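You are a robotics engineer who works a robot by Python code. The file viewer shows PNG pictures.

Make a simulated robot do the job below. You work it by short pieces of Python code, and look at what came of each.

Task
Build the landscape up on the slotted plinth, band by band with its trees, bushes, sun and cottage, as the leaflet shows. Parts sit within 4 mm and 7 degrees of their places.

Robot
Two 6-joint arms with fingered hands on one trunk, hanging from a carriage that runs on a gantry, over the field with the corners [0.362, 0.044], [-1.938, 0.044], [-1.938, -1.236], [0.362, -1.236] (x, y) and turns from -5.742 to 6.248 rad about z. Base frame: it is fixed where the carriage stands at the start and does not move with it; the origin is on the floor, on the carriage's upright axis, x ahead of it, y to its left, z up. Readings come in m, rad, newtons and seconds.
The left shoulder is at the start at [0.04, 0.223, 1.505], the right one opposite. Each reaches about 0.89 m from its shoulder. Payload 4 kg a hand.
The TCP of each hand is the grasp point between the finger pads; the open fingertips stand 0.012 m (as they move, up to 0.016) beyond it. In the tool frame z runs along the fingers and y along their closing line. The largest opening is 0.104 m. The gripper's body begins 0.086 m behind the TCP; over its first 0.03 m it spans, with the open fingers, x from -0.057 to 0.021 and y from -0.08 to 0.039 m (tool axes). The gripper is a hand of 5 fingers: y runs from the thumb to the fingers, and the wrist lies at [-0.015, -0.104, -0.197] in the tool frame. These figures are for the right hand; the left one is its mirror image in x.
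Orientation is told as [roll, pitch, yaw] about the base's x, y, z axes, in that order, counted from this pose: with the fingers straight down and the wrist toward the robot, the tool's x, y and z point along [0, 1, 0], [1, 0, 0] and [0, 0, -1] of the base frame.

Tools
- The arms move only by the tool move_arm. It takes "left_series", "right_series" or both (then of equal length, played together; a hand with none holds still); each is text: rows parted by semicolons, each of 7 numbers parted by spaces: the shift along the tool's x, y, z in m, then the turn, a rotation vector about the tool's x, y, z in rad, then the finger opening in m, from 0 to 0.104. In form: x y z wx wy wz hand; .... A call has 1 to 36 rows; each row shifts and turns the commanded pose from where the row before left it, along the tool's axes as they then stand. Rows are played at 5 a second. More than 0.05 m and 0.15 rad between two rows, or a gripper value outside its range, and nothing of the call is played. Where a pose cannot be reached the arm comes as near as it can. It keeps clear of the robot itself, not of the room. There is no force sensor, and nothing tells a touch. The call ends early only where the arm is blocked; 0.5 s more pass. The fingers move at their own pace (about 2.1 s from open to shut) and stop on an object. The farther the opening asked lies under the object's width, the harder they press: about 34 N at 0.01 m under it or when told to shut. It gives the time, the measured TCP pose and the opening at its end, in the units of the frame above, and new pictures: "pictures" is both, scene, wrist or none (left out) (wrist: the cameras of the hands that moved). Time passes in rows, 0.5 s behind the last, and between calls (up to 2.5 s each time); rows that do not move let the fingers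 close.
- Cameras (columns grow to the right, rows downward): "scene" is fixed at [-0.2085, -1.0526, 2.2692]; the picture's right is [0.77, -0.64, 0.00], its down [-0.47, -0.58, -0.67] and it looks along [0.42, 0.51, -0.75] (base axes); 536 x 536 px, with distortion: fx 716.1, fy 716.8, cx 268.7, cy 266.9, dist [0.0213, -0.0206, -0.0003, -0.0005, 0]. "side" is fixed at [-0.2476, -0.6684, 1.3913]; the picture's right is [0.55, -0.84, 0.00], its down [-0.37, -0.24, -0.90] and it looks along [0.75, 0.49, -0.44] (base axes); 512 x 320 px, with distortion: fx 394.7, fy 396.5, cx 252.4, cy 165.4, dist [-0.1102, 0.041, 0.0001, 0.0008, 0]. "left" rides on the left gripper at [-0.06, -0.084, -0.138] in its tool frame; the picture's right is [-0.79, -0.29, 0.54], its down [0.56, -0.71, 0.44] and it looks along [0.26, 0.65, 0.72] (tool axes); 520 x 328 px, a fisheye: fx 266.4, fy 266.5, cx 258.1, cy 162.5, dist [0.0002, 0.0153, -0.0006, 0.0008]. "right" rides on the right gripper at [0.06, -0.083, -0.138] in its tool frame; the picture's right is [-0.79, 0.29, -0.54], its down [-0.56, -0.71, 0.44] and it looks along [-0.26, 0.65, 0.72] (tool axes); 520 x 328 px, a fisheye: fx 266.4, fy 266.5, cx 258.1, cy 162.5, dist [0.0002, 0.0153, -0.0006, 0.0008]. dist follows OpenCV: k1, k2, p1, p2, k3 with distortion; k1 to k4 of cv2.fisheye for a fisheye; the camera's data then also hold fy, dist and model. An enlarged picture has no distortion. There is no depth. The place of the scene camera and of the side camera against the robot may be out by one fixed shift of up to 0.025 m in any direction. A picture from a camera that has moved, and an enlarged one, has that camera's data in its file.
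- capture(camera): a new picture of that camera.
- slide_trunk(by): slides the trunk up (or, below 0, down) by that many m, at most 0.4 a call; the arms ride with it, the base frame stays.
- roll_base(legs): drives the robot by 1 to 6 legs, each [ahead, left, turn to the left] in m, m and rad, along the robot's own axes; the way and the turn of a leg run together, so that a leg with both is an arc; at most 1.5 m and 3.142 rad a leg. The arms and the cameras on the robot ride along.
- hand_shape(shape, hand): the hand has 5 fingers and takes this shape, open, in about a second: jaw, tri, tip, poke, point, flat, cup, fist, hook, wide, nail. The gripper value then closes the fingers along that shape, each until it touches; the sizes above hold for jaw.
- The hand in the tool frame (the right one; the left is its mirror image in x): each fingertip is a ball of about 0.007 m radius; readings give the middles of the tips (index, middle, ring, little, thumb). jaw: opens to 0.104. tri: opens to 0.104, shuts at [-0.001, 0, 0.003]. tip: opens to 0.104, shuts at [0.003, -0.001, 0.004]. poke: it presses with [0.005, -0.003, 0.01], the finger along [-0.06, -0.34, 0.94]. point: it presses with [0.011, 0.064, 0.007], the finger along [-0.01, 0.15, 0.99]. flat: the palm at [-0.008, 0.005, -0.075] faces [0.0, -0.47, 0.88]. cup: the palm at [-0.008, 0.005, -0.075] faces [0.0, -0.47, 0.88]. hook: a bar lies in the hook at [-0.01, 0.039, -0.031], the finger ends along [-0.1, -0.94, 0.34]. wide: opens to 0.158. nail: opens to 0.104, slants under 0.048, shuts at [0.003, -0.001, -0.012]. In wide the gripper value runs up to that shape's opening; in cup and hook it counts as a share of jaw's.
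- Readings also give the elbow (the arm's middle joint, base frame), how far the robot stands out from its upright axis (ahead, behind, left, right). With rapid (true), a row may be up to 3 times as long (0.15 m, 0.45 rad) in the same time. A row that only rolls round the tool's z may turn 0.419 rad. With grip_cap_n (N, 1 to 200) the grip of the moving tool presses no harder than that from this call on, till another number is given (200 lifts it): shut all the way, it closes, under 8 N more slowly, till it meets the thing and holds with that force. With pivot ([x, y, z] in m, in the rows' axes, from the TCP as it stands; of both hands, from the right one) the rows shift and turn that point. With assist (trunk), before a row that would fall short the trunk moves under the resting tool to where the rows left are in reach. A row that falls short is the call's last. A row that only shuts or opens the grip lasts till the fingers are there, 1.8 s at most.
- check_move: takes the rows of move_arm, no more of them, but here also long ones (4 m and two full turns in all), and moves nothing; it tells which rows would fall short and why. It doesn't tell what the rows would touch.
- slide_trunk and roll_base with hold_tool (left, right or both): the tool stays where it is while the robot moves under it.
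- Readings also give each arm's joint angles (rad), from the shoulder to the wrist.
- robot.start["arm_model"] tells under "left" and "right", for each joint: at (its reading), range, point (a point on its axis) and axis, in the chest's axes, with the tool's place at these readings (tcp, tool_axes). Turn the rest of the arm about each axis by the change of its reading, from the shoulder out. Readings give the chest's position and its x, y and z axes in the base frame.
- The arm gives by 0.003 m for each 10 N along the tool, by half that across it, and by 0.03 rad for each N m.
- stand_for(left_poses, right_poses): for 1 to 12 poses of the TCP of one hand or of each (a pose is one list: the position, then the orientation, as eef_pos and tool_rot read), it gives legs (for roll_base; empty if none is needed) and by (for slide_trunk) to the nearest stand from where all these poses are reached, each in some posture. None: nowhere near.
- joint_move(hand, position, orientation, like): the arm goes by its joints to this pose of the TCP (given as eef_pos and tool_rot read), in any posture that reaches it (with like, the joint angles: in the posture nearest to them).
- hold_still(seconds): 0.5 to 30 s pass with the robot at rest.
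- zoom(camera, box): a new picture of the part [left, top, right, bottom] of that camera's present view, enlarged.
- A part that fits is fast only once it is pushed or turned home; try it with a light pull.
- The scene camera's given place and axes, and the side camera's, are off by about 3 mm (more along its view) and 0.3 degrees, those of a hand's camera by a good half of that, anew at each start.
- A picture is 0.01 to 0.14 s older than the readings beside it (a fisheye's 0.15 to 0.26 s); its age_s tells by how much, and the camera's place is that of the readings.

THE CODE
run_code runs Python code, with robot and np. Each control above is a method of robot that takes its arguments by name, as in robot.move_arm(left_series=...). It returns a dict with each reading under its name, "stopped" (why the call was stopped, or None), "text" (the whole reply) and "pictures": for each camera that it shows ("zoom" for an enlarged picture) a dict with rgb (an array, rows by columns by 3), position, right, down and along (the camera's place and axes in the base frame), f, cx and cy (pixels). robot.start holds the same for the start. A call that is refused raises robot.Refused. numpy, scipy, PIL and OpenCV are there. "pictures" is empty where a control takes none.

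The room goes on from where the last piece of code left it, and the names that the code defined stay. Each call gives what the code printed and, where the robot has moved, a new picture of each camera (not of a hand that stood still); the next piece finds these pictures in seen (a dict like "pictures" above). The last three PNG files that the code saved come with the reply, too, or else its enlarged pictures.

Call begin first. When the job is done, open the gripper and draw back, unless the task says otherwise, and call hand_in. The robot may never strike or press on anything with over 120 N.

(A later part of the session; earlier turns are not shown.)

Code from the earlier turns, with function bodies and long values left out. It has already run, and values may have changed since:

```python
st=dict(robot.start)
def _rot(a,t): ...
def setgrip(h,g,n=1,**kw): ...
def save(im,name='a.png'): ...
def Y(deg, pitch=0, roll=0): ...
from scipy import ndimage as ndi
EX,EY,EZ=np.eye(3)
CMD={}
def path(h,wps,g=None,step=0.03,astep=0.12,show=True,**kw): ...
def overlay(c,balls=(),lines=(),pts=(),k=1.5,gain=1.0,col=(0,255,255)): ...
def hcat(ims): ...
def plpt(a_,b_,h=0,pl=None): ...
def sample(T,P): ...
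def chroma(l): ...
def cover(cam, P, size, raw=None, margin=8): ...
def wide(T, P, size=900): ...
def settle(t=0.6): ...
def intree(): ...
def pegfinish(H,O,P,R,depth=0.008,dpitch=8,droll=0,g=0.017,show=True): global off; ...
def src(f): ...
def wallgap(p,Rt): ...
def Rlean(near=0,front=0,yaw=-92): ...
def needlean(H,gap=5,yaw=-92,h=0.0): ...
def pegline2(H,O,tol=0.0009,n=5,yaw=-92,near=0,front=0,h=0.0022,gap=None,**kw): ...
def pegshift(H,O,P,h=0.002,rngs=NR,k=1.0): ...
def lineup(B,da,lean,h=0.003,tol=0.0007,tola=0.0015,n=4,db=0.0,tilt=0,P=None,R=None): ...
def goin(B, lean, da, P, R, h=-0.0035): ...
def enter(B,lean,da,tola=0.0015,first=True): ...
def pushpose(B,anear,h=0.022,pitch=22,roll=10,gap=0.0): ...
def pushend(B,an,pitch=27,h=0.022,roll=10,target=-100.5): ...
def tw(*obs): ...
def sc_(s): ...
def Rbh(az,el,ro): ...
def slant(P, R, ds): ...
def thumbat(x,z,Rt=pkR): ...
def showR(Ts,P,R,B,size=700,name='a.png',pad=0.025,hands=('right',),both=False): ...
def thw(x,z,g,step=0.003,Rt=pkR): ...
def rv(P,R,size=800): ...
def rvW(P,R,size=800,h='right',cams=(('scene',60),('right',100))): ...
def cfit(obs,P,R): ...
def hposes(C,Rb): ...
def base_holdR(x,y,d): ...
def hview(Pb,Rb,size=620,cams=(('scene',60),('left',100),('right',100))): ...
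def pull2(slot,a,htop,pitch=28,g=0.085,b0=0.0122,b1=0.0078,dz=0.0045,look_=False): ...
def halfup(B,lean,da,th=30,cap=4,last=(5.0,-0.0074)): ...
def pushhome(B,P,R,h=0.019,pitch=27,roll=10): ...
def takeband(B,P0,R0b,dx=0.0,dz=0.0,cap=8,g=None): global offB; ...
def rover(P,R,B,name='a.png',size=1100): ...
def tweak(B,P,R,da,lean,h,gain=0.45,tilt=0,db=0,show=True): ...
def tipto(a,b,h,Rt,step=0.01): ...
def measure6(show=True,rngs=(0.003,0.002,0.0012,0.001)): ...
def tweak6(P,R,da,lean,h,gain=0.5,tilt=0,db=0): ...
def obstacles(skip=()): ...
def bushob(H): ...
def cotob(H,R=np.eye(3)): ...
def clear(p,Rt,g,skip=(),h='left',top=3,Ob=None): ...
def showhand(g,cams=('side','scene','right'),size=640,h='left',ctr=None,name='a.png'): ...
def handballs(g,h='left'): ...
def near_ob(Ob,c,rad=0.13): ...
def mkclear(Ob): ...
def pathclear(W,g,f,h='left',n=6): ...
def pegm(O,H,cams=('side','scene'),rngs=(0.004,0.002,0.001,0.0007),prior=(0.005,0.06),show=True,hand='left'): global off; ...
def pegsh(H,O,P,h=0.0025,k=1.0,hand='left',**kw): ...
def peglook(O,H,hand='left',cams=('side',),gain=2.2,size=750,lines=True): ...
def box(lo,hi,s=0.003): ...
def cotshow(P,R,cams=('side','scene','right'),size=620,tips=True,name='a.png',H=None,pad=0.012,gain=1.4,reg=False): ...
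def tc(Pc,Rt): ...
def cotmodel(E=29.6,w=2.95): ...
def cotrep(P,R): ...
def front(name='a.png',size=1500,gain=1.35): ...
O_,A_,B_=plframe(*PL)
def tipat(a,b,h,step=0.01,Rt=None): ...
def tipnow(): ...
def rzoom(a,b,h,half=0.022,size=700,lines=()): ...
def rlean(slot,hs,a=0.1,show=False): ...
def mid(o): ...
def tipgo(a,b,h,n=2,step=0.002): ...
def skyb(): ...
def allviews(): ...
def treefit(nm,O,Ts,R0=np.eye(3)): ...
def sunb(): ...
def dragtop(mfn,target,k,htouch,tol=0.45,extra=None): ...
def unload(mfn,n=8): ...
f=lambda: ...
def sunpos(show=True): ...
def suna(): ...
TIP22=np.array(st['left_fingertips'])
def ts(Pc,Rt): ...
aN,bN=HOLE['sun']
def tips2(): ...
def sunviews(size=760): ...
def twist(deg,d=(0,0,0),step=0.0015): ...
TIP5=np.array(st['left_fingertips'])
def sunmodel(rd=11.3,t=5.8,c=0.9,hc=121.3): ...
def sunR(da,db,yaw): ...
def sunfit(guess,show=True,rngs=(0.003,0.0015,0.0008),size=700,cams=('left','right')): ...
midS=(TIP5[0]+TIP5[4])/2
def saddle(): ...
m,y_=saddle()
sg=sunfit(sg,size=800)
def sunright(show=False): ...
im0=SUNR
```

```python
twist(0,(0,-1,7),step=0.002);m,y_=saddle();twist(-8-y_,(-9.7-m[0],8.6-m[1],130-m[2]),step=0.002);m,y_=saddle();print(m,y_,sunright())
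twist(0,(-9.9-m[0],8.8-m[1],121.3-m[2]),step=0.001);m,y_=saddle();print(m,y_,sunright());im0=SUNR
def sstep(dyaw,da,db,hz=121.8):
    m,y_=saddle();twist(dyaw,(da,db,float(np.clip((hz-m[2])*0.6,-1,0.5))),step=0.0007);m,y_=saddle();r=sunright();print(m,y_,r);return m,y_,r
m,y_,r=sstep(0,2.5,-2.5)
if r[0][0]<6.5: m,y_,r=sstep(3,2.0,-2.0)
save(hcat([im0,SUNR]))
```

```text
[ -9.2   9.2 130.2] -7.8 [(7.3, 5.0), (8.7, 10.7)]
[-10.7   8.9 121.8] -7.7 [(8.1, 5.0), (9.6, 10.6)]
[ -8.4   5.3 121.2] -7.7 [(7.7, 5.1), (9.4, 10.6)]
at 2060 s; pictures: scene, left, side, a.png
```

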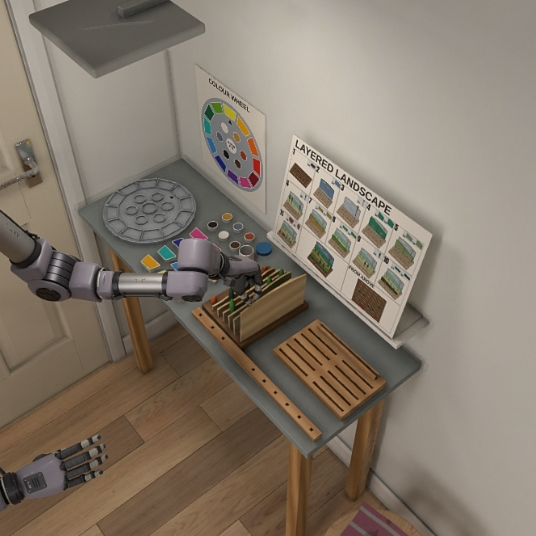

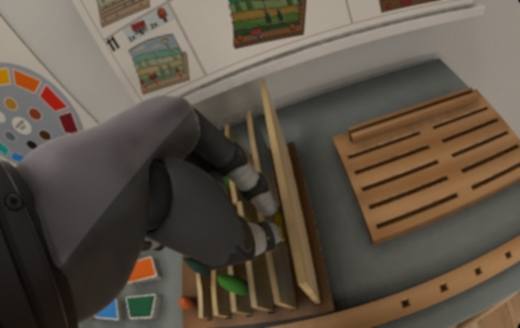

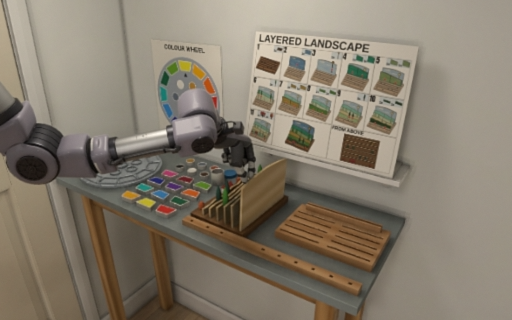

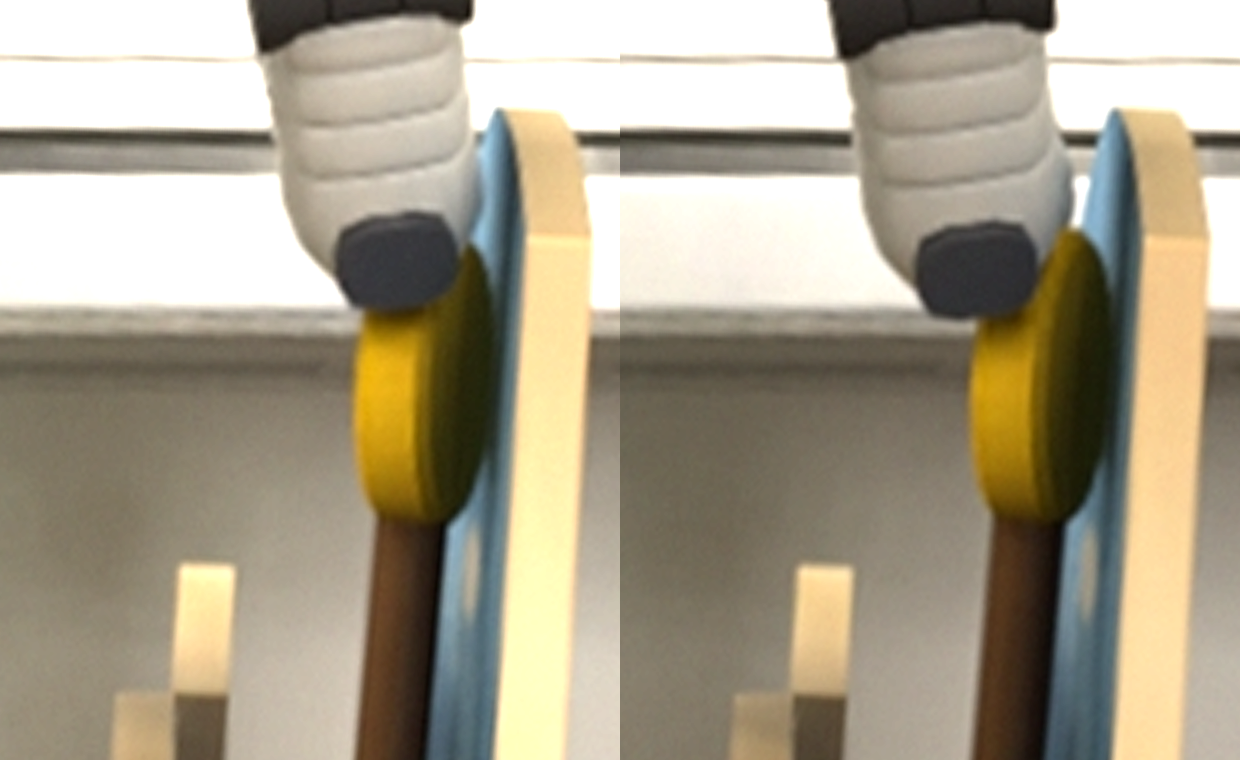

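```python
twist(0,(0,-1,8),step=0.001);print(saddle(),sunright(),skyb())
p,Rt=CMD['left'];th=p+Rt@TIP5[4];Rn=_rot(B_,np.radians(16))@Rt
path('left',[(th+[0,0,0.002]-Rn@TIP5[4],Rn,None,0.003)],astep=0.05,show=False);settle(0.5);print(tips2())
t=tips2()[1];twist(0,(-1.5-t[0],9.0-t[1],130-t[2]),step=0.0015);print(tips2(),sunright());im0=SUNR
t=tips2()[1];twist(0,((-1.5-t[0])*0.6,(9.0-t[1])*0.6,124.8-t[2]),step=0.001);print(tips2(),sunright())
save(hcat([im0,SUNR]))
```

```text
(array([ -7.7,   4.8, 129.2]), -8.7) [(7.4, 5.0), (8.8, 10.7)] 5.8
[array([-17.1,   5.9, 136.3]), array([  2.2,   2.8, 130.1])]
[array([-20.1,  13. , 136.4]), array([ -0.8,   9.9, 130.2])] [(7.3, 5.1), (8.8, 10.6)]
[array([-19.8,  12.8, 134. ]), array([ -2. ,   9.6, 128.1])] [(7.3, 5.1), (8.7, 10.4)]
at 2069 s; pictures: scene, left, side, a.png
```

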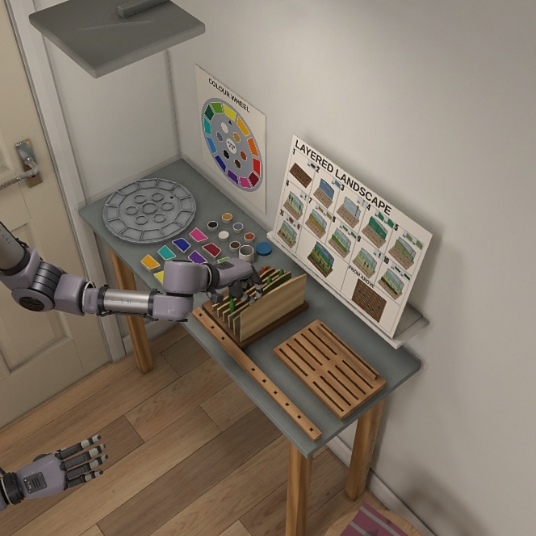

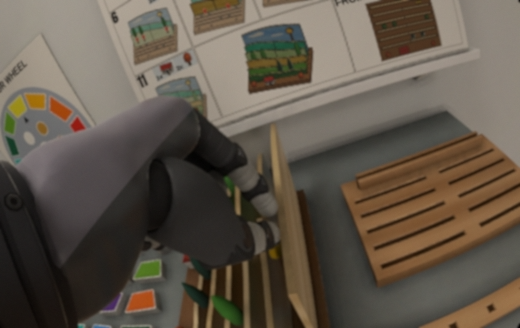

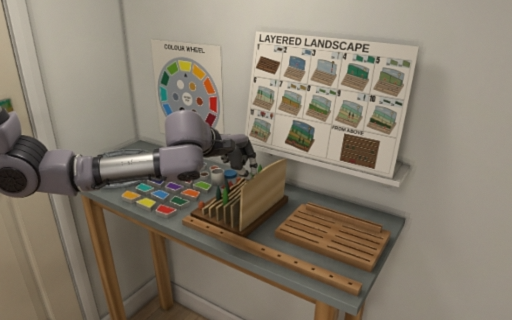

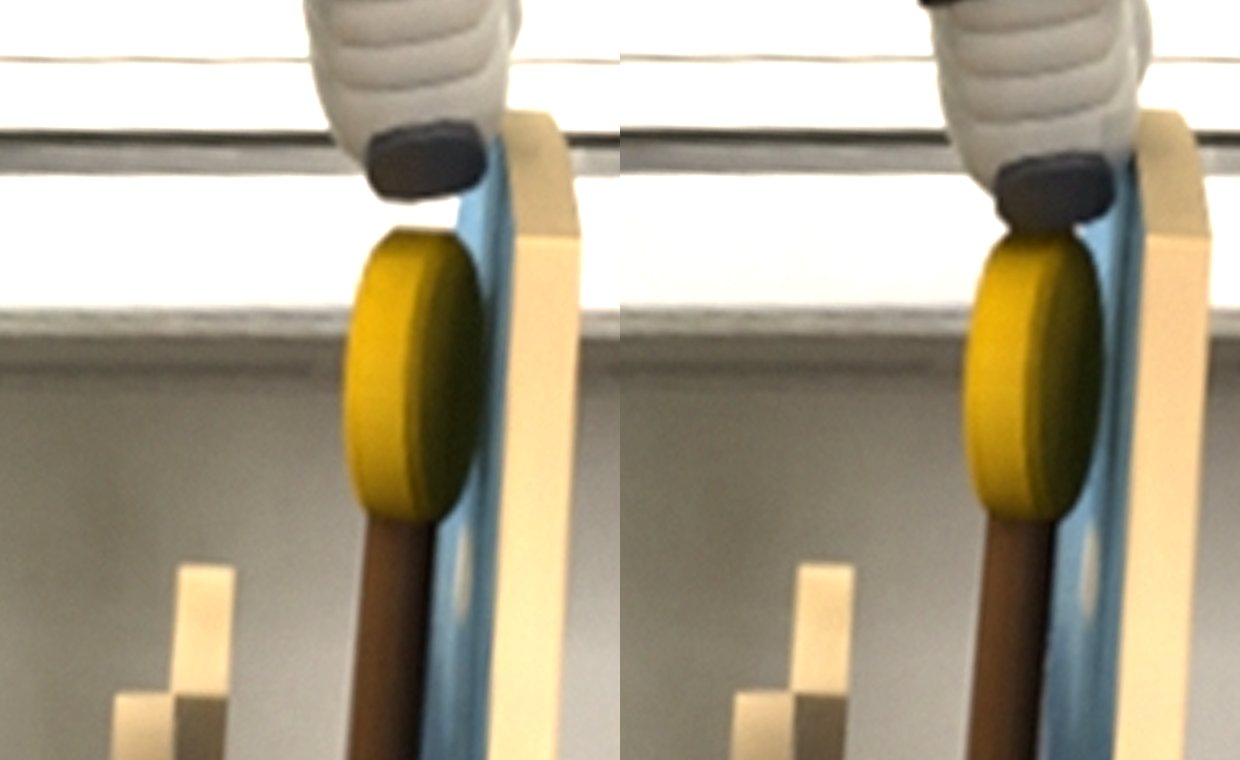

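```python
twist(0,(0,-2.5,1.2),step=0.0007);print(tips2(),sunright(),skyb());im0=SUNR
twist(0,(0,-2.5,0),step=0.0007);print(tips2(),sunright(),skyb());save(hcat([im0,SUNR]))
```

```text
[array([-21.2,   9.2, 132.8]), array([  0.3,   7.5, 127.9])] [(7.2, 5.0), (8.7, 10.7)] 5.8
[array([-21.9,   6.5, 131.2]), array([ -0.4,   4.8, 126.3])] [(7.3, 5.0), (8.8, 10.7)] 5.8
at 2072 s; pictures: scene, left, side, a.png
```

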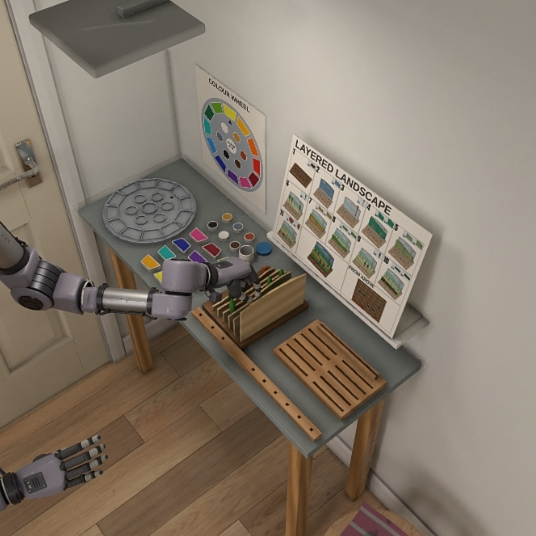

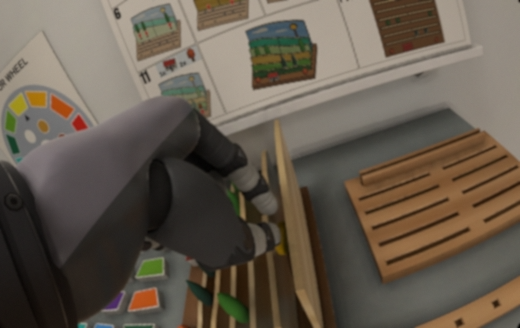

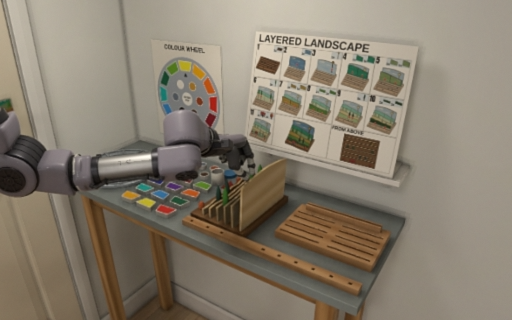

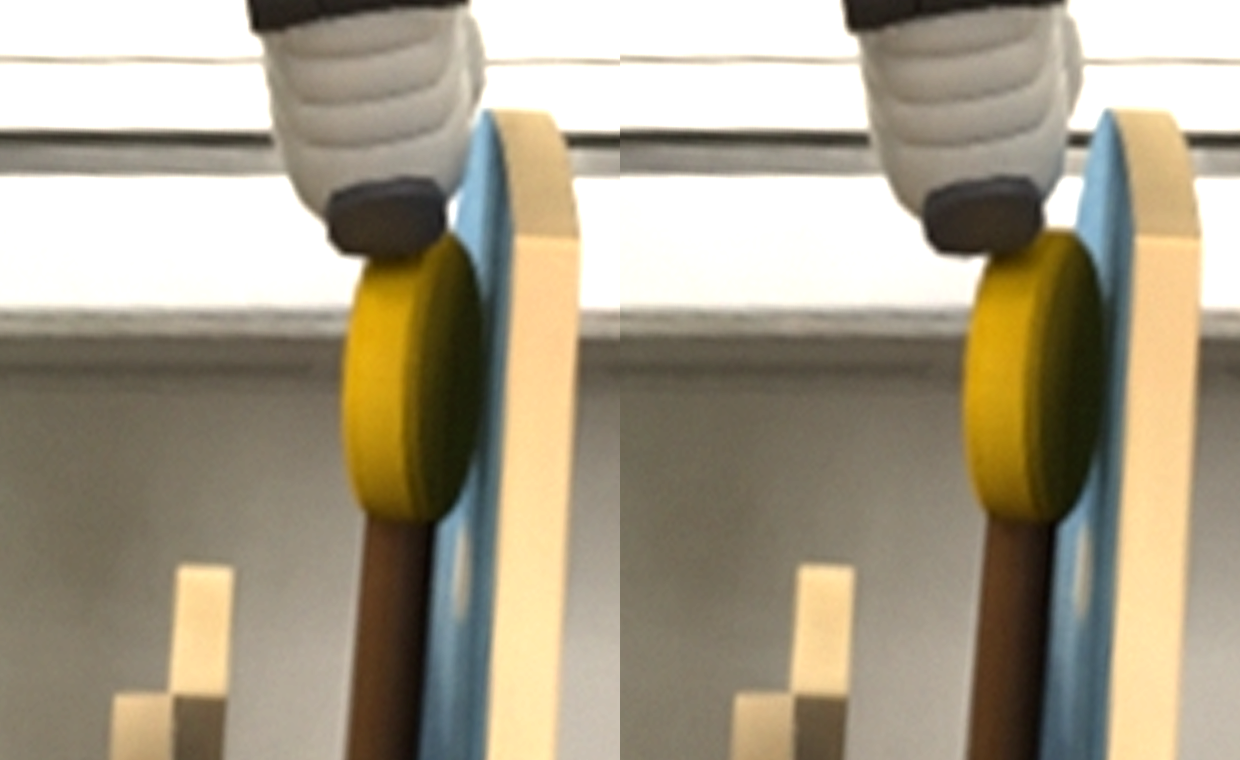

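```python
def thumbgo(a,b,h,dyaw=0,k=1.0,step=0.001):
    p,Rt=CMD['left'];th=p+Rt@TIP5[4];Rn=_rot(EZ,np.radians(dyaw))@Rt;d=(np.array([a,b,h])-tips2()[1])*k/1000
    path('left',[(th+A_*d[0]+B_*d[1]+[0,0,d[2]]-Rn@TIP5[4],Rn,None,step)],astep=0.03,show=False);settle(0.5);return tips2()
print(thumbgo(-3.5,5,131,dyaw=10,step=0.002));print(thumbgo(-4,8.6,130));print(thumbgo(-4,8.6,125.2),sunright(),skyb());im0=SUNR
twist(0,(0,-2.5,0),step=0.0007);r=sunright();print(tips2(),r);save(hcat([im0,SUNR]))
```

```text
[array([-25.4,   2.6, 136.5]), array([ -3.9,   4.6, 131.6])]
[array([-25.8,   6.5, 133.3]), array([ -4.2,   8.5, 128.4])]
[array([-24.3,   7.4, 132. ]), array([ -4. ,   8.9, 127.2])] [(7.3, 5.1), (8.8, 10.6)] 6.0
[array([-24.7,   4.4, 130.8]), array([ -3.3,   5.5, 125.4])] [(6.4, 5.5), (7.4, 10.4)]
at 2079 s; pictures: scene, left, side, a.png
```

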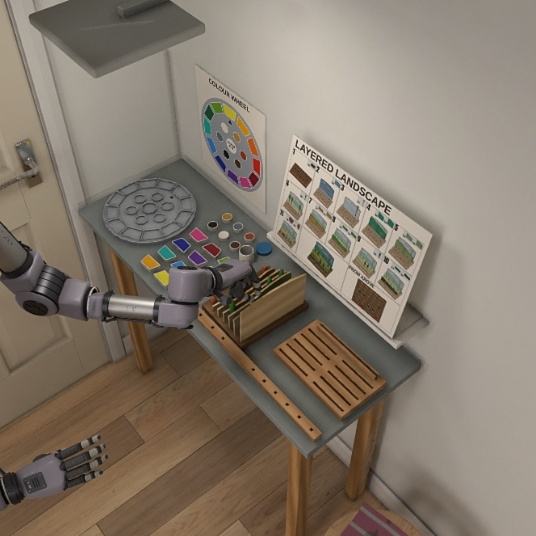

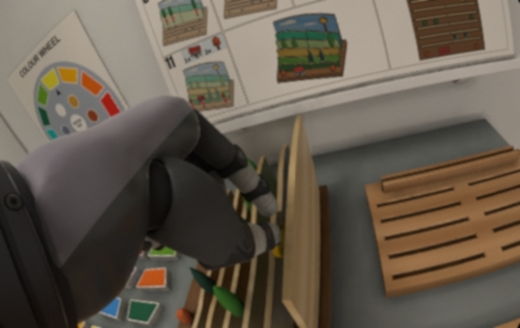

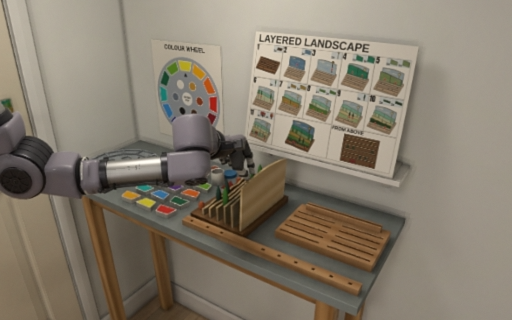

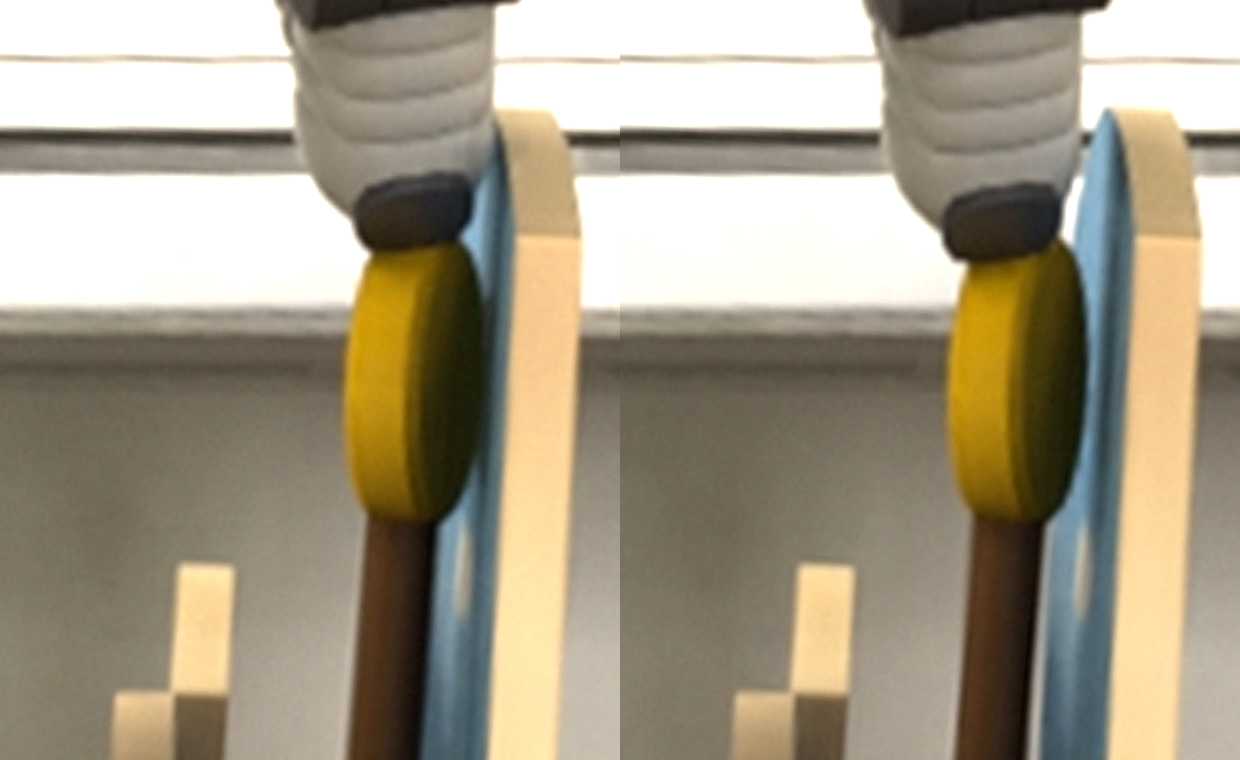

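```python
twist(0,(0,-12,-0.9),step=0.001);print(tips2(),sunright());save(SUNR)
```

```text
[array([-23.8,  -7. , 131.2]), array([ -3.6,  -5.7, 126.5])] [(-0.8, 5.6), (-1.2, 11.3)]
at 2082 s; pictures: scene, left, side, a.png
```

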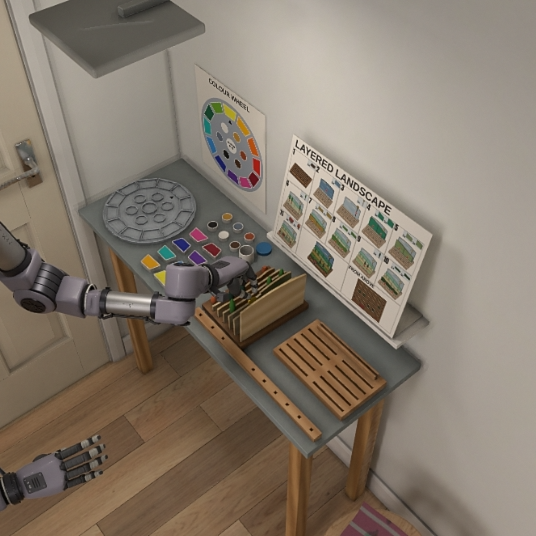

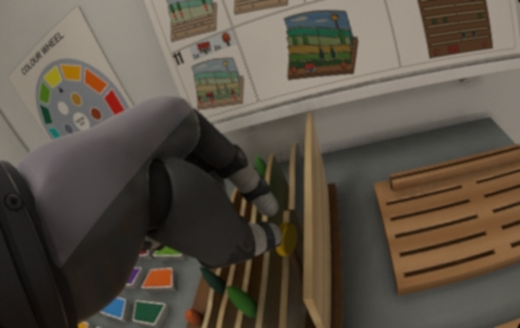

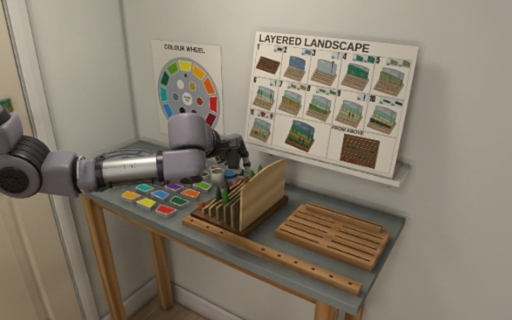

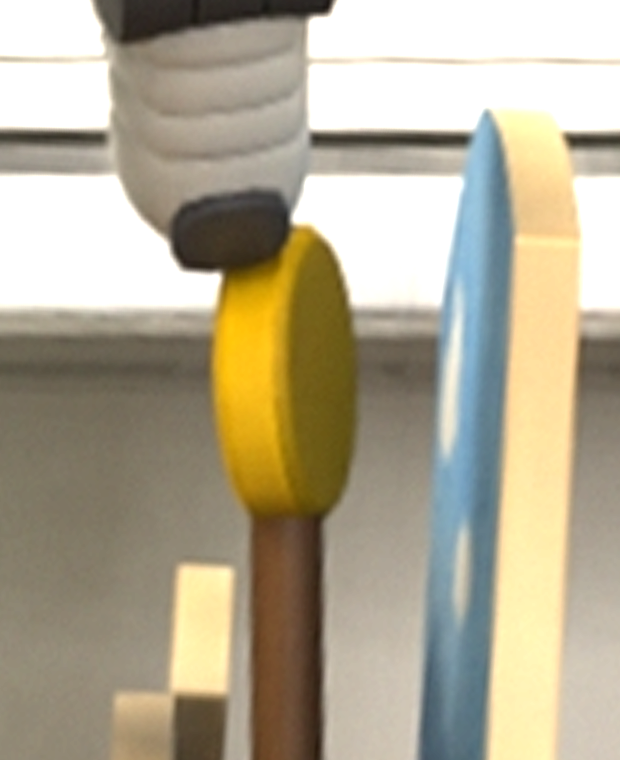

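```python
twist(0,(0,-6,0),step=0.001);print(tips2(),sunright())
twist(0,(0,0,6),step=0.001);twist(0,(0,-16,6),step=0.004);r=sunright();print(tips2(),r)
p,Rt=CMD['left'];c=p+Rt@midS;Rn=Y(-2+17.5-14,0,-8);path('left',[(c-Rn@midS,Rn)],astep=0.06,show=False);settle(0.5);print(saddle(),tips2())
sg=sunfit((-9,r[1][0],-15),rngs=(0.004,0.002,0.001),cams=('left','right','side'),size=620)
```

```text
[array([-24.2, -13.3, 129.6]), array([ -4.5, -12. , 125.3])] [(-1.5, 5.7), (-1.9, 11.3)]
[array([-24.4, -28.6, 141.4]), array([ -4.7, -27.3, 137.1])] [(-1.5, 5.7), (-1.8, 11.4)]
(array([-13.1, -28. , 140.4]), -13.2) [array([-22.9, -25.7, 139.5]), array([ -3.3, -30.3, 141.3])]
sun da,db,yaw (np.float64(-10.1), np.float64(-1.5), -14.2) h 108.7 [20, 46, 17]
at 2091 s; pictures: scene, left, side, a.png
```

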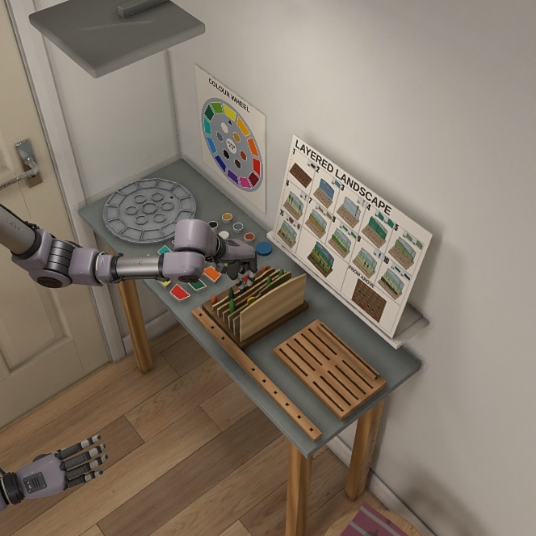

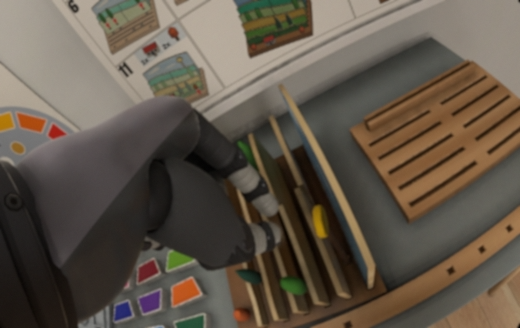

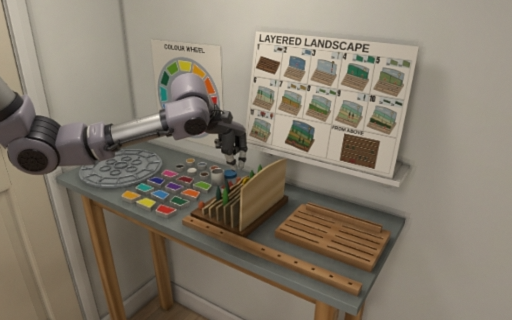

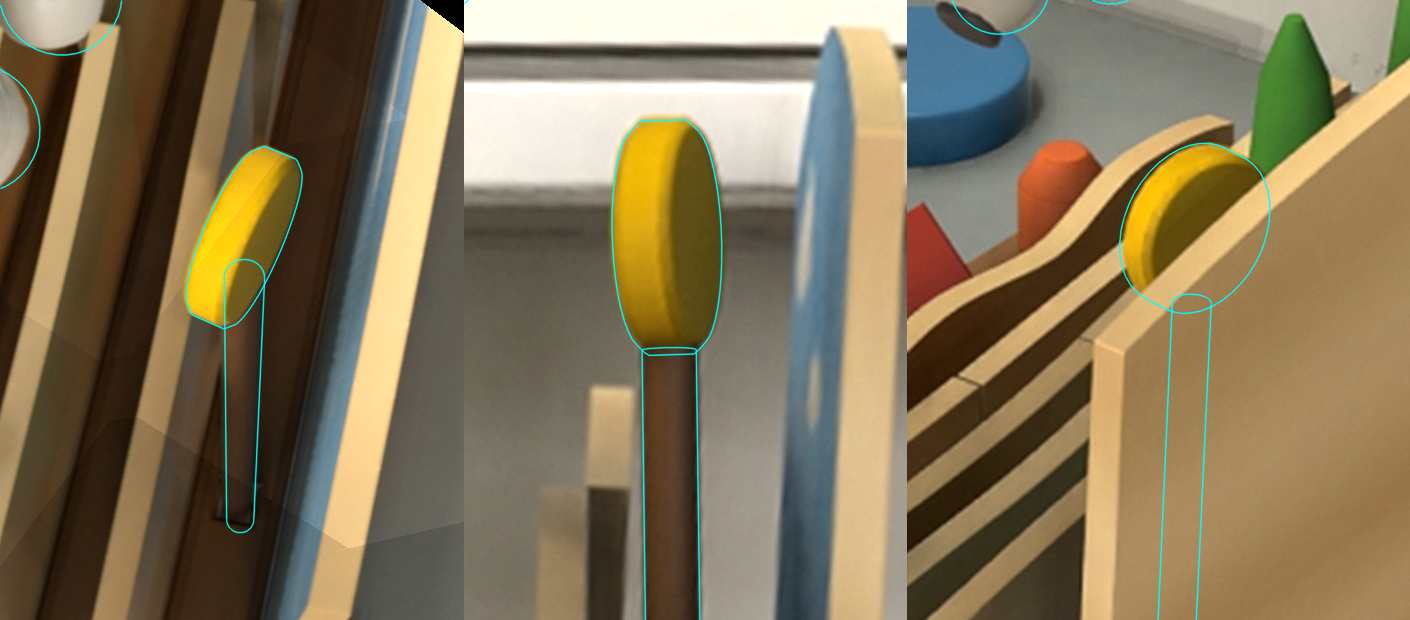

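```python
midS=(TIP22[0]+TIP22[4])/2;Rn=Y(-2+11.2+sg[2],-1,-8)
p,Rt=CMD['left'];ctr=lambda da,db,h:plpt(aN+da/1000,bN+db/1000,h/1000)
path('left',[(ctr(sg[0],-15,142)-Rn@midS,Rn,0.028,0.005)],astep=0.05,show=False);settle(0.8)
path('left',[(ctr(sg[0]-0.7,sg[1],134)-Rn@midS,Rn,None,0.004)],show=False);settle(0.5);m,y_=saddle();print(m,y_,tips2())
twist(0,((sg[0]-0.7-m[0])*0.7,(sg[1]-m[1])*0.7,116-m[2]),step=0.002);print(saddle(),tips2(),st['left_opening'])
sg2=sunfit(sg,rngs=(0.002,0.001),cams=('left','right','side'),size=640)
```

```text
[-10.   -3.7 134. ] -12.1 [array([-31.1,   0.8, 134.2]), array([ 11. ,  -8.2, 133.7])]
(array([-11.2,  -0.8, 114.8]), -12.2) [array([-32.2,   3.7, 115. ]), array([  9.9,  -5.4, 114.5])] 0.0283
sun da,db,yaw (np.float64(-10.3), np.float64(-1.4), -13.1) h 108.5 [8, 37, 14]
at 2097 s; pictures: scene, left, side, a.png
```

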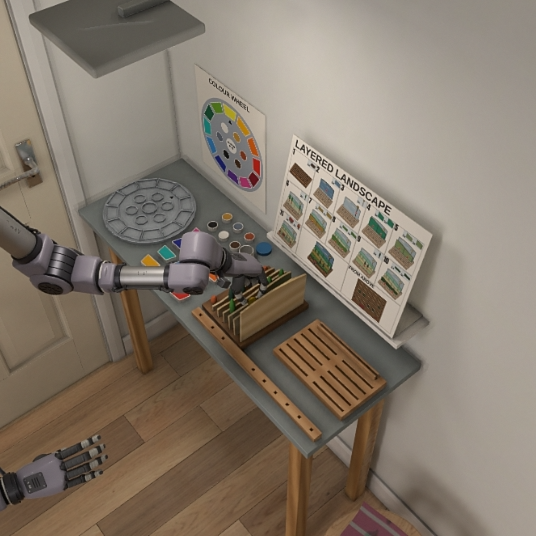

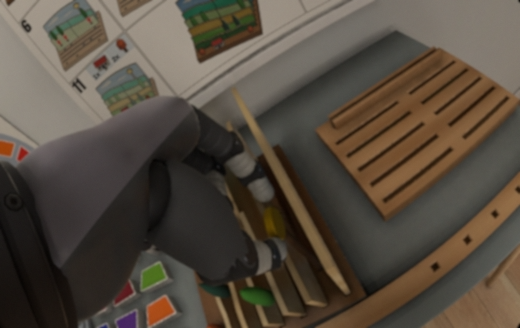

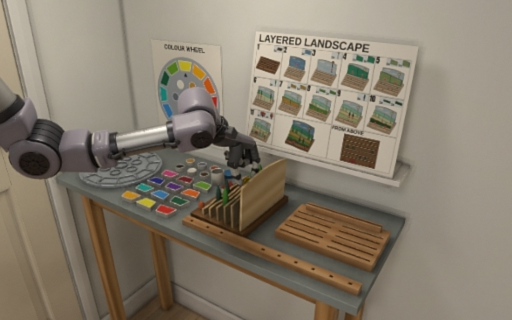

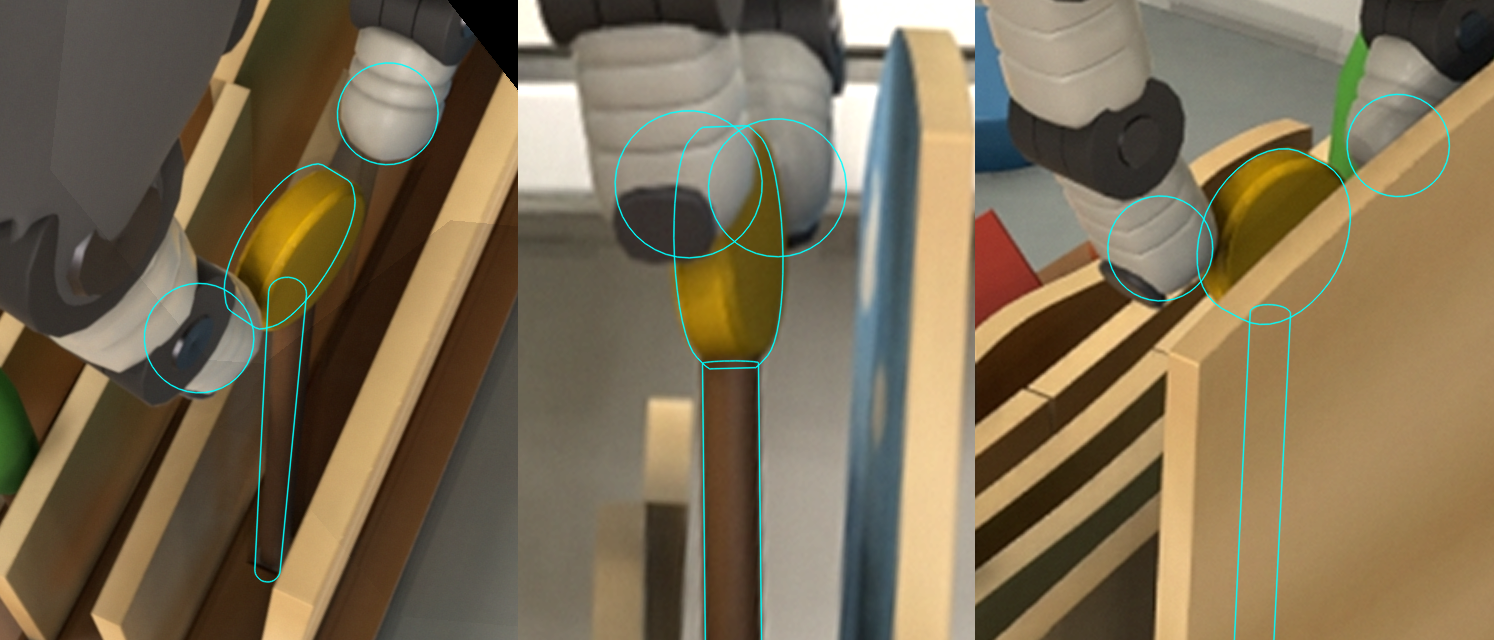

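```python
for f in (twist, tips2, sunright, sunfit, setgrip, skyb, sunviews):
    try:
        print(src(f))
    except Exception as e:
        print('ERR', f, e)
print(tips2())
print(sunright())
print(skyb())
```

```text
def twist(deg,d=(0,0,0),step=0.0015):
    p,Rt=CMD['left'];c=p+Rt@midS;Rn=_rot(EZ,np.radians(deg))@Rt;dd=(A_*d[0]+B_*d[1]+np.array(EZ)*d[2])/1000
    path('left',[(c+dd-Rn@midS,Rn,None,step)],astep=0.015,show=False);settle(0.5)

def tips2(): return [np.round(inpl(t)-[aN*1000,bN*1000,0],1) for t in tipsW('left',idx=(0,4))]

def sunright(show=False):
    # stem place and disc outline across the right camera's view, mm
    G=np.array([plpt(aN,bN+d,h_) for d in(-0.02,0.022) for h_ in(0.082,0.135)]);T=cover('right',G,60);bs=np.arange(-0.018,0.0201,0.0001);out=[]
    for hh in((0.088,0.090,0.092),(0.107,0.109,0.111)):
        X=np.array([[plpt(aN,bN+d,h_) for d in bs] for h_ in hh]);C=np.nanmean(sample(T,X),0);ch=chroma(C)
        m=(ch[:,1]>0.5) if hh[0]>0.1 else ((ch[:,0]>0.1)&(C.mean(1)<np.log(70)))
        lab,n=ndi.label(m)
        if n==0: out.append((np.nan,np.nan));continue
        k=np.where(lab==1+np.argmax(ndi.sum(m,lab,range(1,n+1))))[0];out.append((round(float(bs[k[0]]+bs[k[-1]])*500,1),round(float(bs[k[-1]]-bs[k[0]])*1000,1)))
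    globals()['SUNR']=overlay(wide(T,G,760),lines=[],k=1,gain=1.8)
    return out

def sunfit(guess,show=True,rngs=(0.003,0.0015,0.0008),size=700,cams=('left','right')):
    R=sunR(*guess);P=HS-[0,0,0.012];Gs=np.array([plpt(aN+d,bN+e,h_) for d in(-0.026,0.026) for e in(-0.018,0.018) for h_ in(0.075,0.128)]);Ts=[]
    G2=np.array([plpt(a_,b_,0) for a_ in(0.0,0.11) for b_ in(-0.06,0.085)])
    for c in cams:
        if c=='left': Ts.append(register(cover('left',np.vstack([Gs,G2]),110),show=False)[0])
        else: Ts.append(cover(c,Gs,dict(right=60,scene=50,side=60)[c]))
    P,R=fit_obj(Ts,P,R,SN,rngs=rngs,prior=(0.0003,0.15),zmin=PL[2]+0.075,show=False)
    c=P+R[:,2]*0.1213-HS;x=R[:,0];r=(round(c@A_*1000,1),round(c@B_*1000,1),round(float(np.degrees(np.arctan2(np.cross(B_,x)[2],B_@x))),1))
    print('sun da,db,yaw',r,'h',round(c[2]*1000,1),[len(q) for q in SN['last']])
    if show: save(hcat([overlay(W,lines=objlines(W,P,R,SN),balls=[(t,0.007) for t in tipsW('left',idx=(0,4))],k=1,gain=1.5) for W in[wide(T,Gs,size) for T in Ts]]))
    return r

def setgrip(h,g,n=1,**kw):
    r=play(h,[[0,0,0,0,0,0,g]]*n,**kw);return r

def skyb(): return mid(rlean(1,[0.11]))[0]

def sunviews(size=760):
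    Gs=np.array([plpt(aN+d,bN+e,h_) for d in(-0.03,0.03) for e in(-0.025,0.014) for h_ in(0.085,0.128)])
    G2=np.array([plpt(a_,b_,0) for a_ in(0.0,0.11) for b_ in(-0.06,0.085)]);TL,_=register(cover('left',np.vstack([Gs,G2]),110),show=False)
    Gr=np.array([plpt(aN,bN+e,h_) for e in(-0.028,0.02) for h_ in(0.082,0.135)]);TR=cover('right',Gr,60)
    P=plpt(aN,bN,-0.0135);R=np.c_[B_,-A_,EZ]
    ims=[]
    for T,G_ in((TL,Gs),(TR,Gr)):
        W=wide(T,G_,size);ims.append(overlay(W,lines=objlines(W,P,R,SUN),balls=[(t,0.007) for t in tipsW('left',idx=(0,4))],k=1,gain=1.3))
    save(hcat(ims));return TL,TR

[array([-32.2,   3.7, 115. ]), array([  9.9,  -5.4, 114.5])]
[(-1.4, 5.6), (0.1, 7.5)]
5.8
at 2097 s; pictures: 5380_zoom.png, 5382_zoom.png
```

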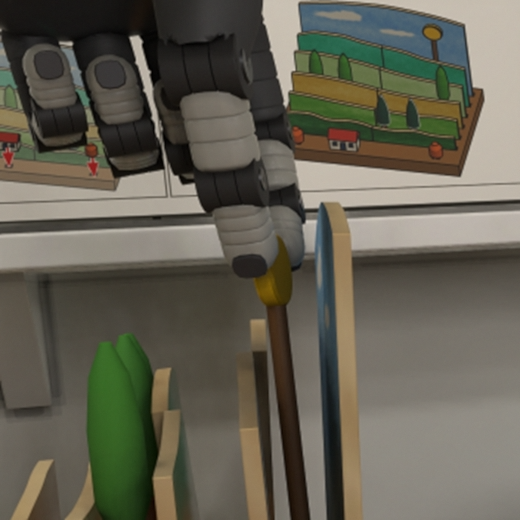

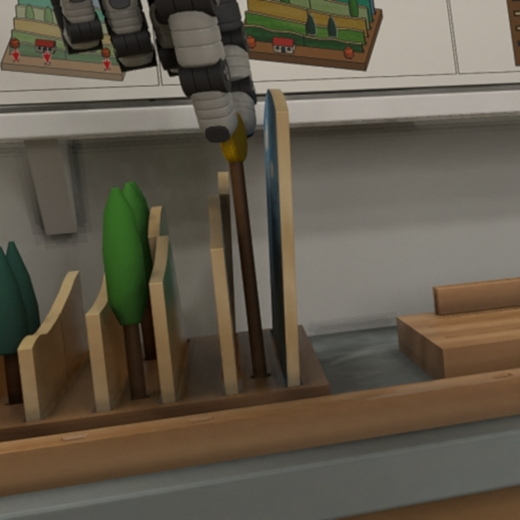

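```python
twist(2.0,(0.5,0.9,0))
print(tips2(), sunright())
TL,TR=sunviews()
```

```text
[array([-30.9,   2.6, 116.6]), array([ 11.4,  -4.9, 116. ])] [(-1.5, 5.7), (-1.3, 10.2)]
at 2099 s; pictures: scene, side, a.png
```

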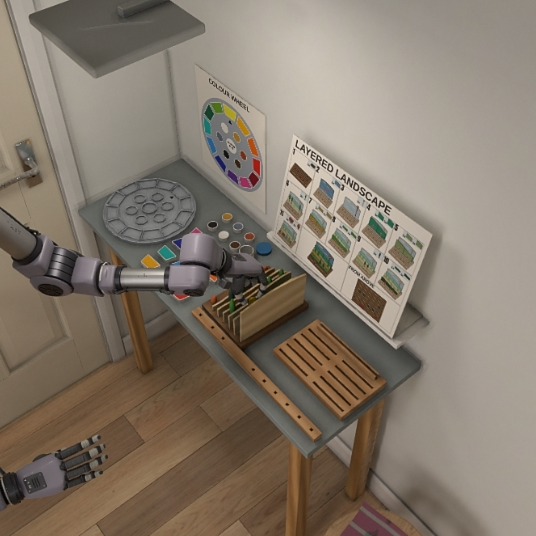

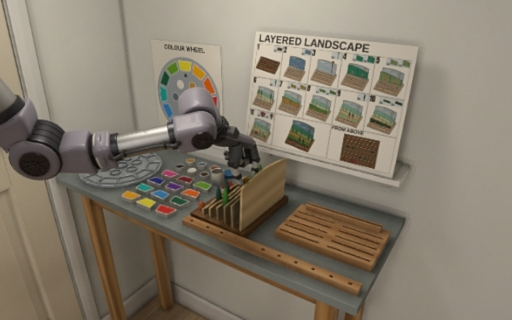

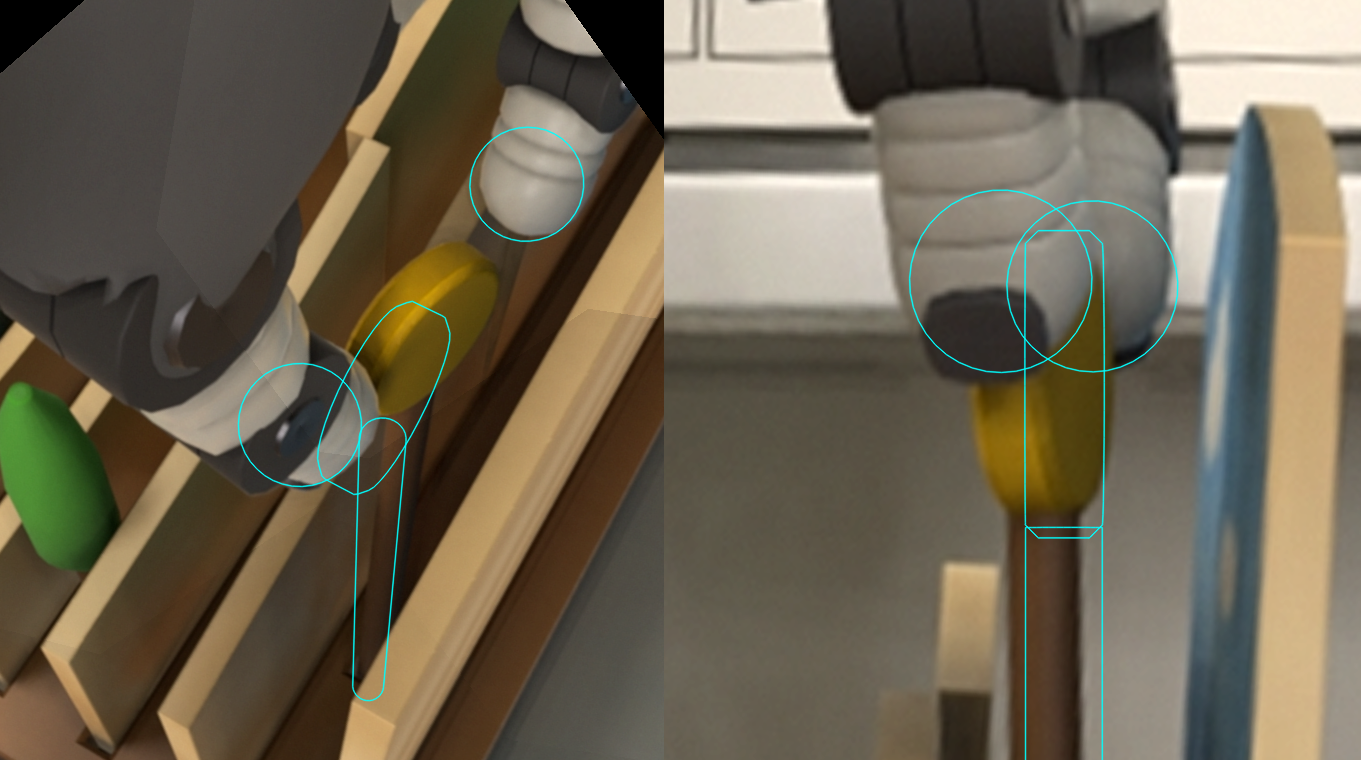

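```python
twist(0.0,(-0.3,0.5,-2.5))
print(tips2(), sunright())
TL,TR=sunviews()
```

```text
[array([-34.2,   3.4, 115.1]), array([  8.2,  -4.2, 114.5])] [(-1.5, 5.7), (2.0, 3.5)]
at 2100 s; pictures: scene, side, a.png
```

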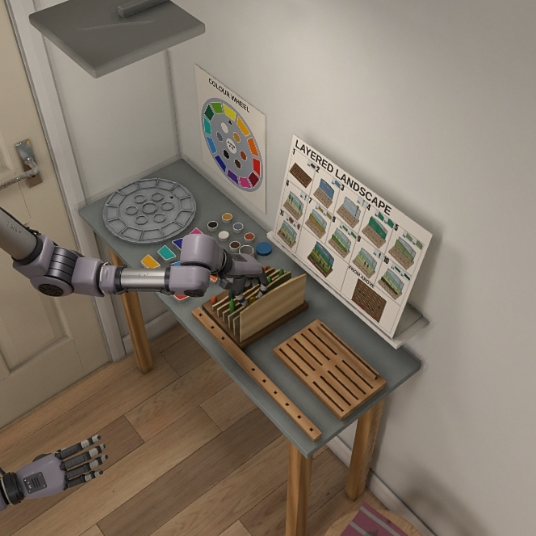

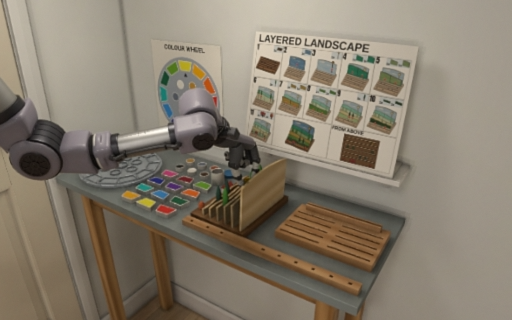

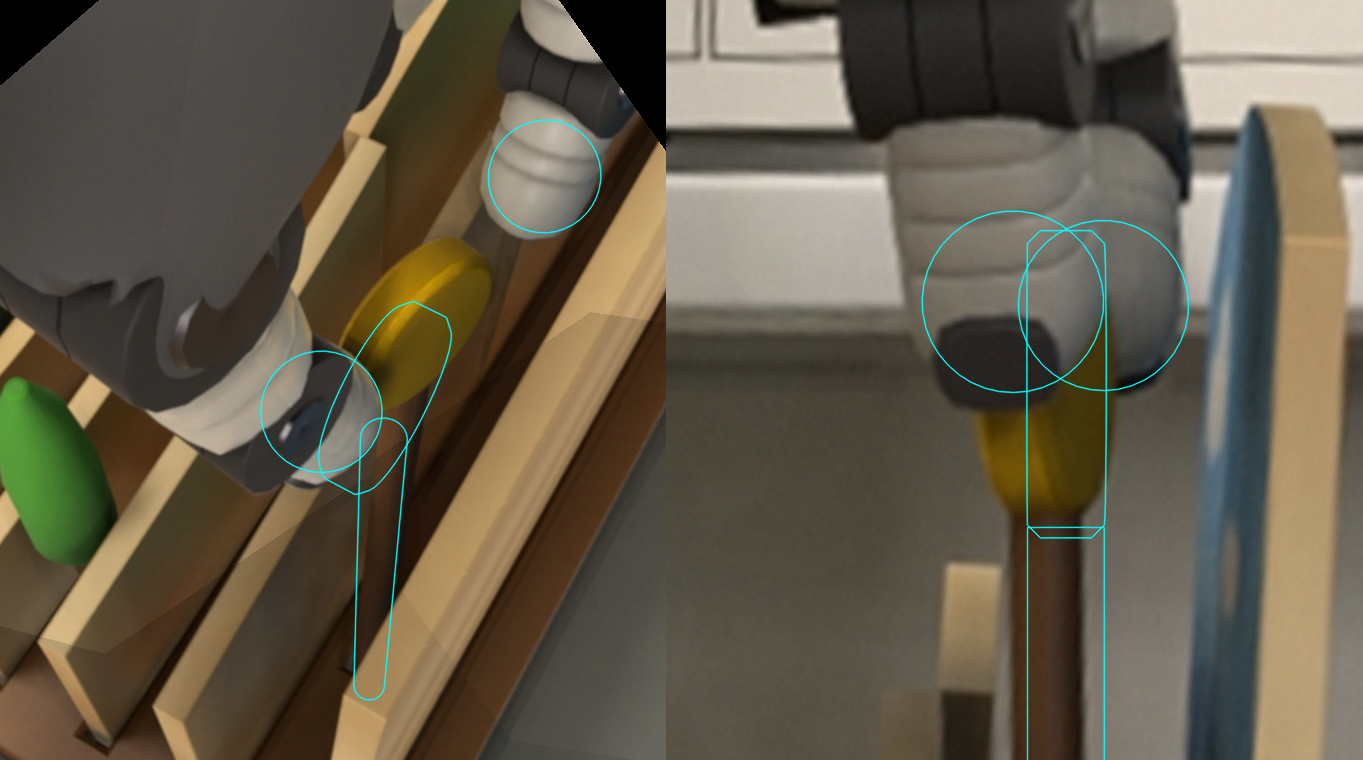

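```python
r=setgrip('left',0.0,grip_cap_n=2)
settle(0.5)
print(r['text'][:600])
print(tips2(), sunright())
TL,TR=sunviews()
```

```text
time: 2101.2
left_eef_pos: [0.4474, -0.1986, 0.9386]
left_tool_rot: [-0.14, -0.018, -0.053]
left_opening: 0.02
left_shape: tip
left_fingertips: [[-0.0065, 0.0152, 0.0045], [0.0103, -0.0046, -0.051], [0.0252, -0.0077, -0.0576], [0.042, -0.0098, -0.0641], [-0.0004, -0.0177, 0.0026]]
left_joint angles: [0.253, 0.22, 0.0, 1.454, -0.178, -1.154, 0.876]
left_elbow: [0.0867, 0.0281, 1.0902]
right_eef_pos: [-0.0599, -0.2451, 0.8717]
right_tool_rot: [0.934, -0.673, -0.914]
right_opening: 0.0982
right_shape: jaw
right_fingertips: [[0.0114, 0.0572, 0.0032], [-0.0107, 0.0588, 0.0039], [-0.0315, 0.0592, 0.
[array([-27.7,   3.2, 114.2]), array([  5.1,  -3.7, 114.6])] [(-1.4, 5.7), (2.0, 3.7)]
at 2102 s; pictures: scene, left, side, a.png
```

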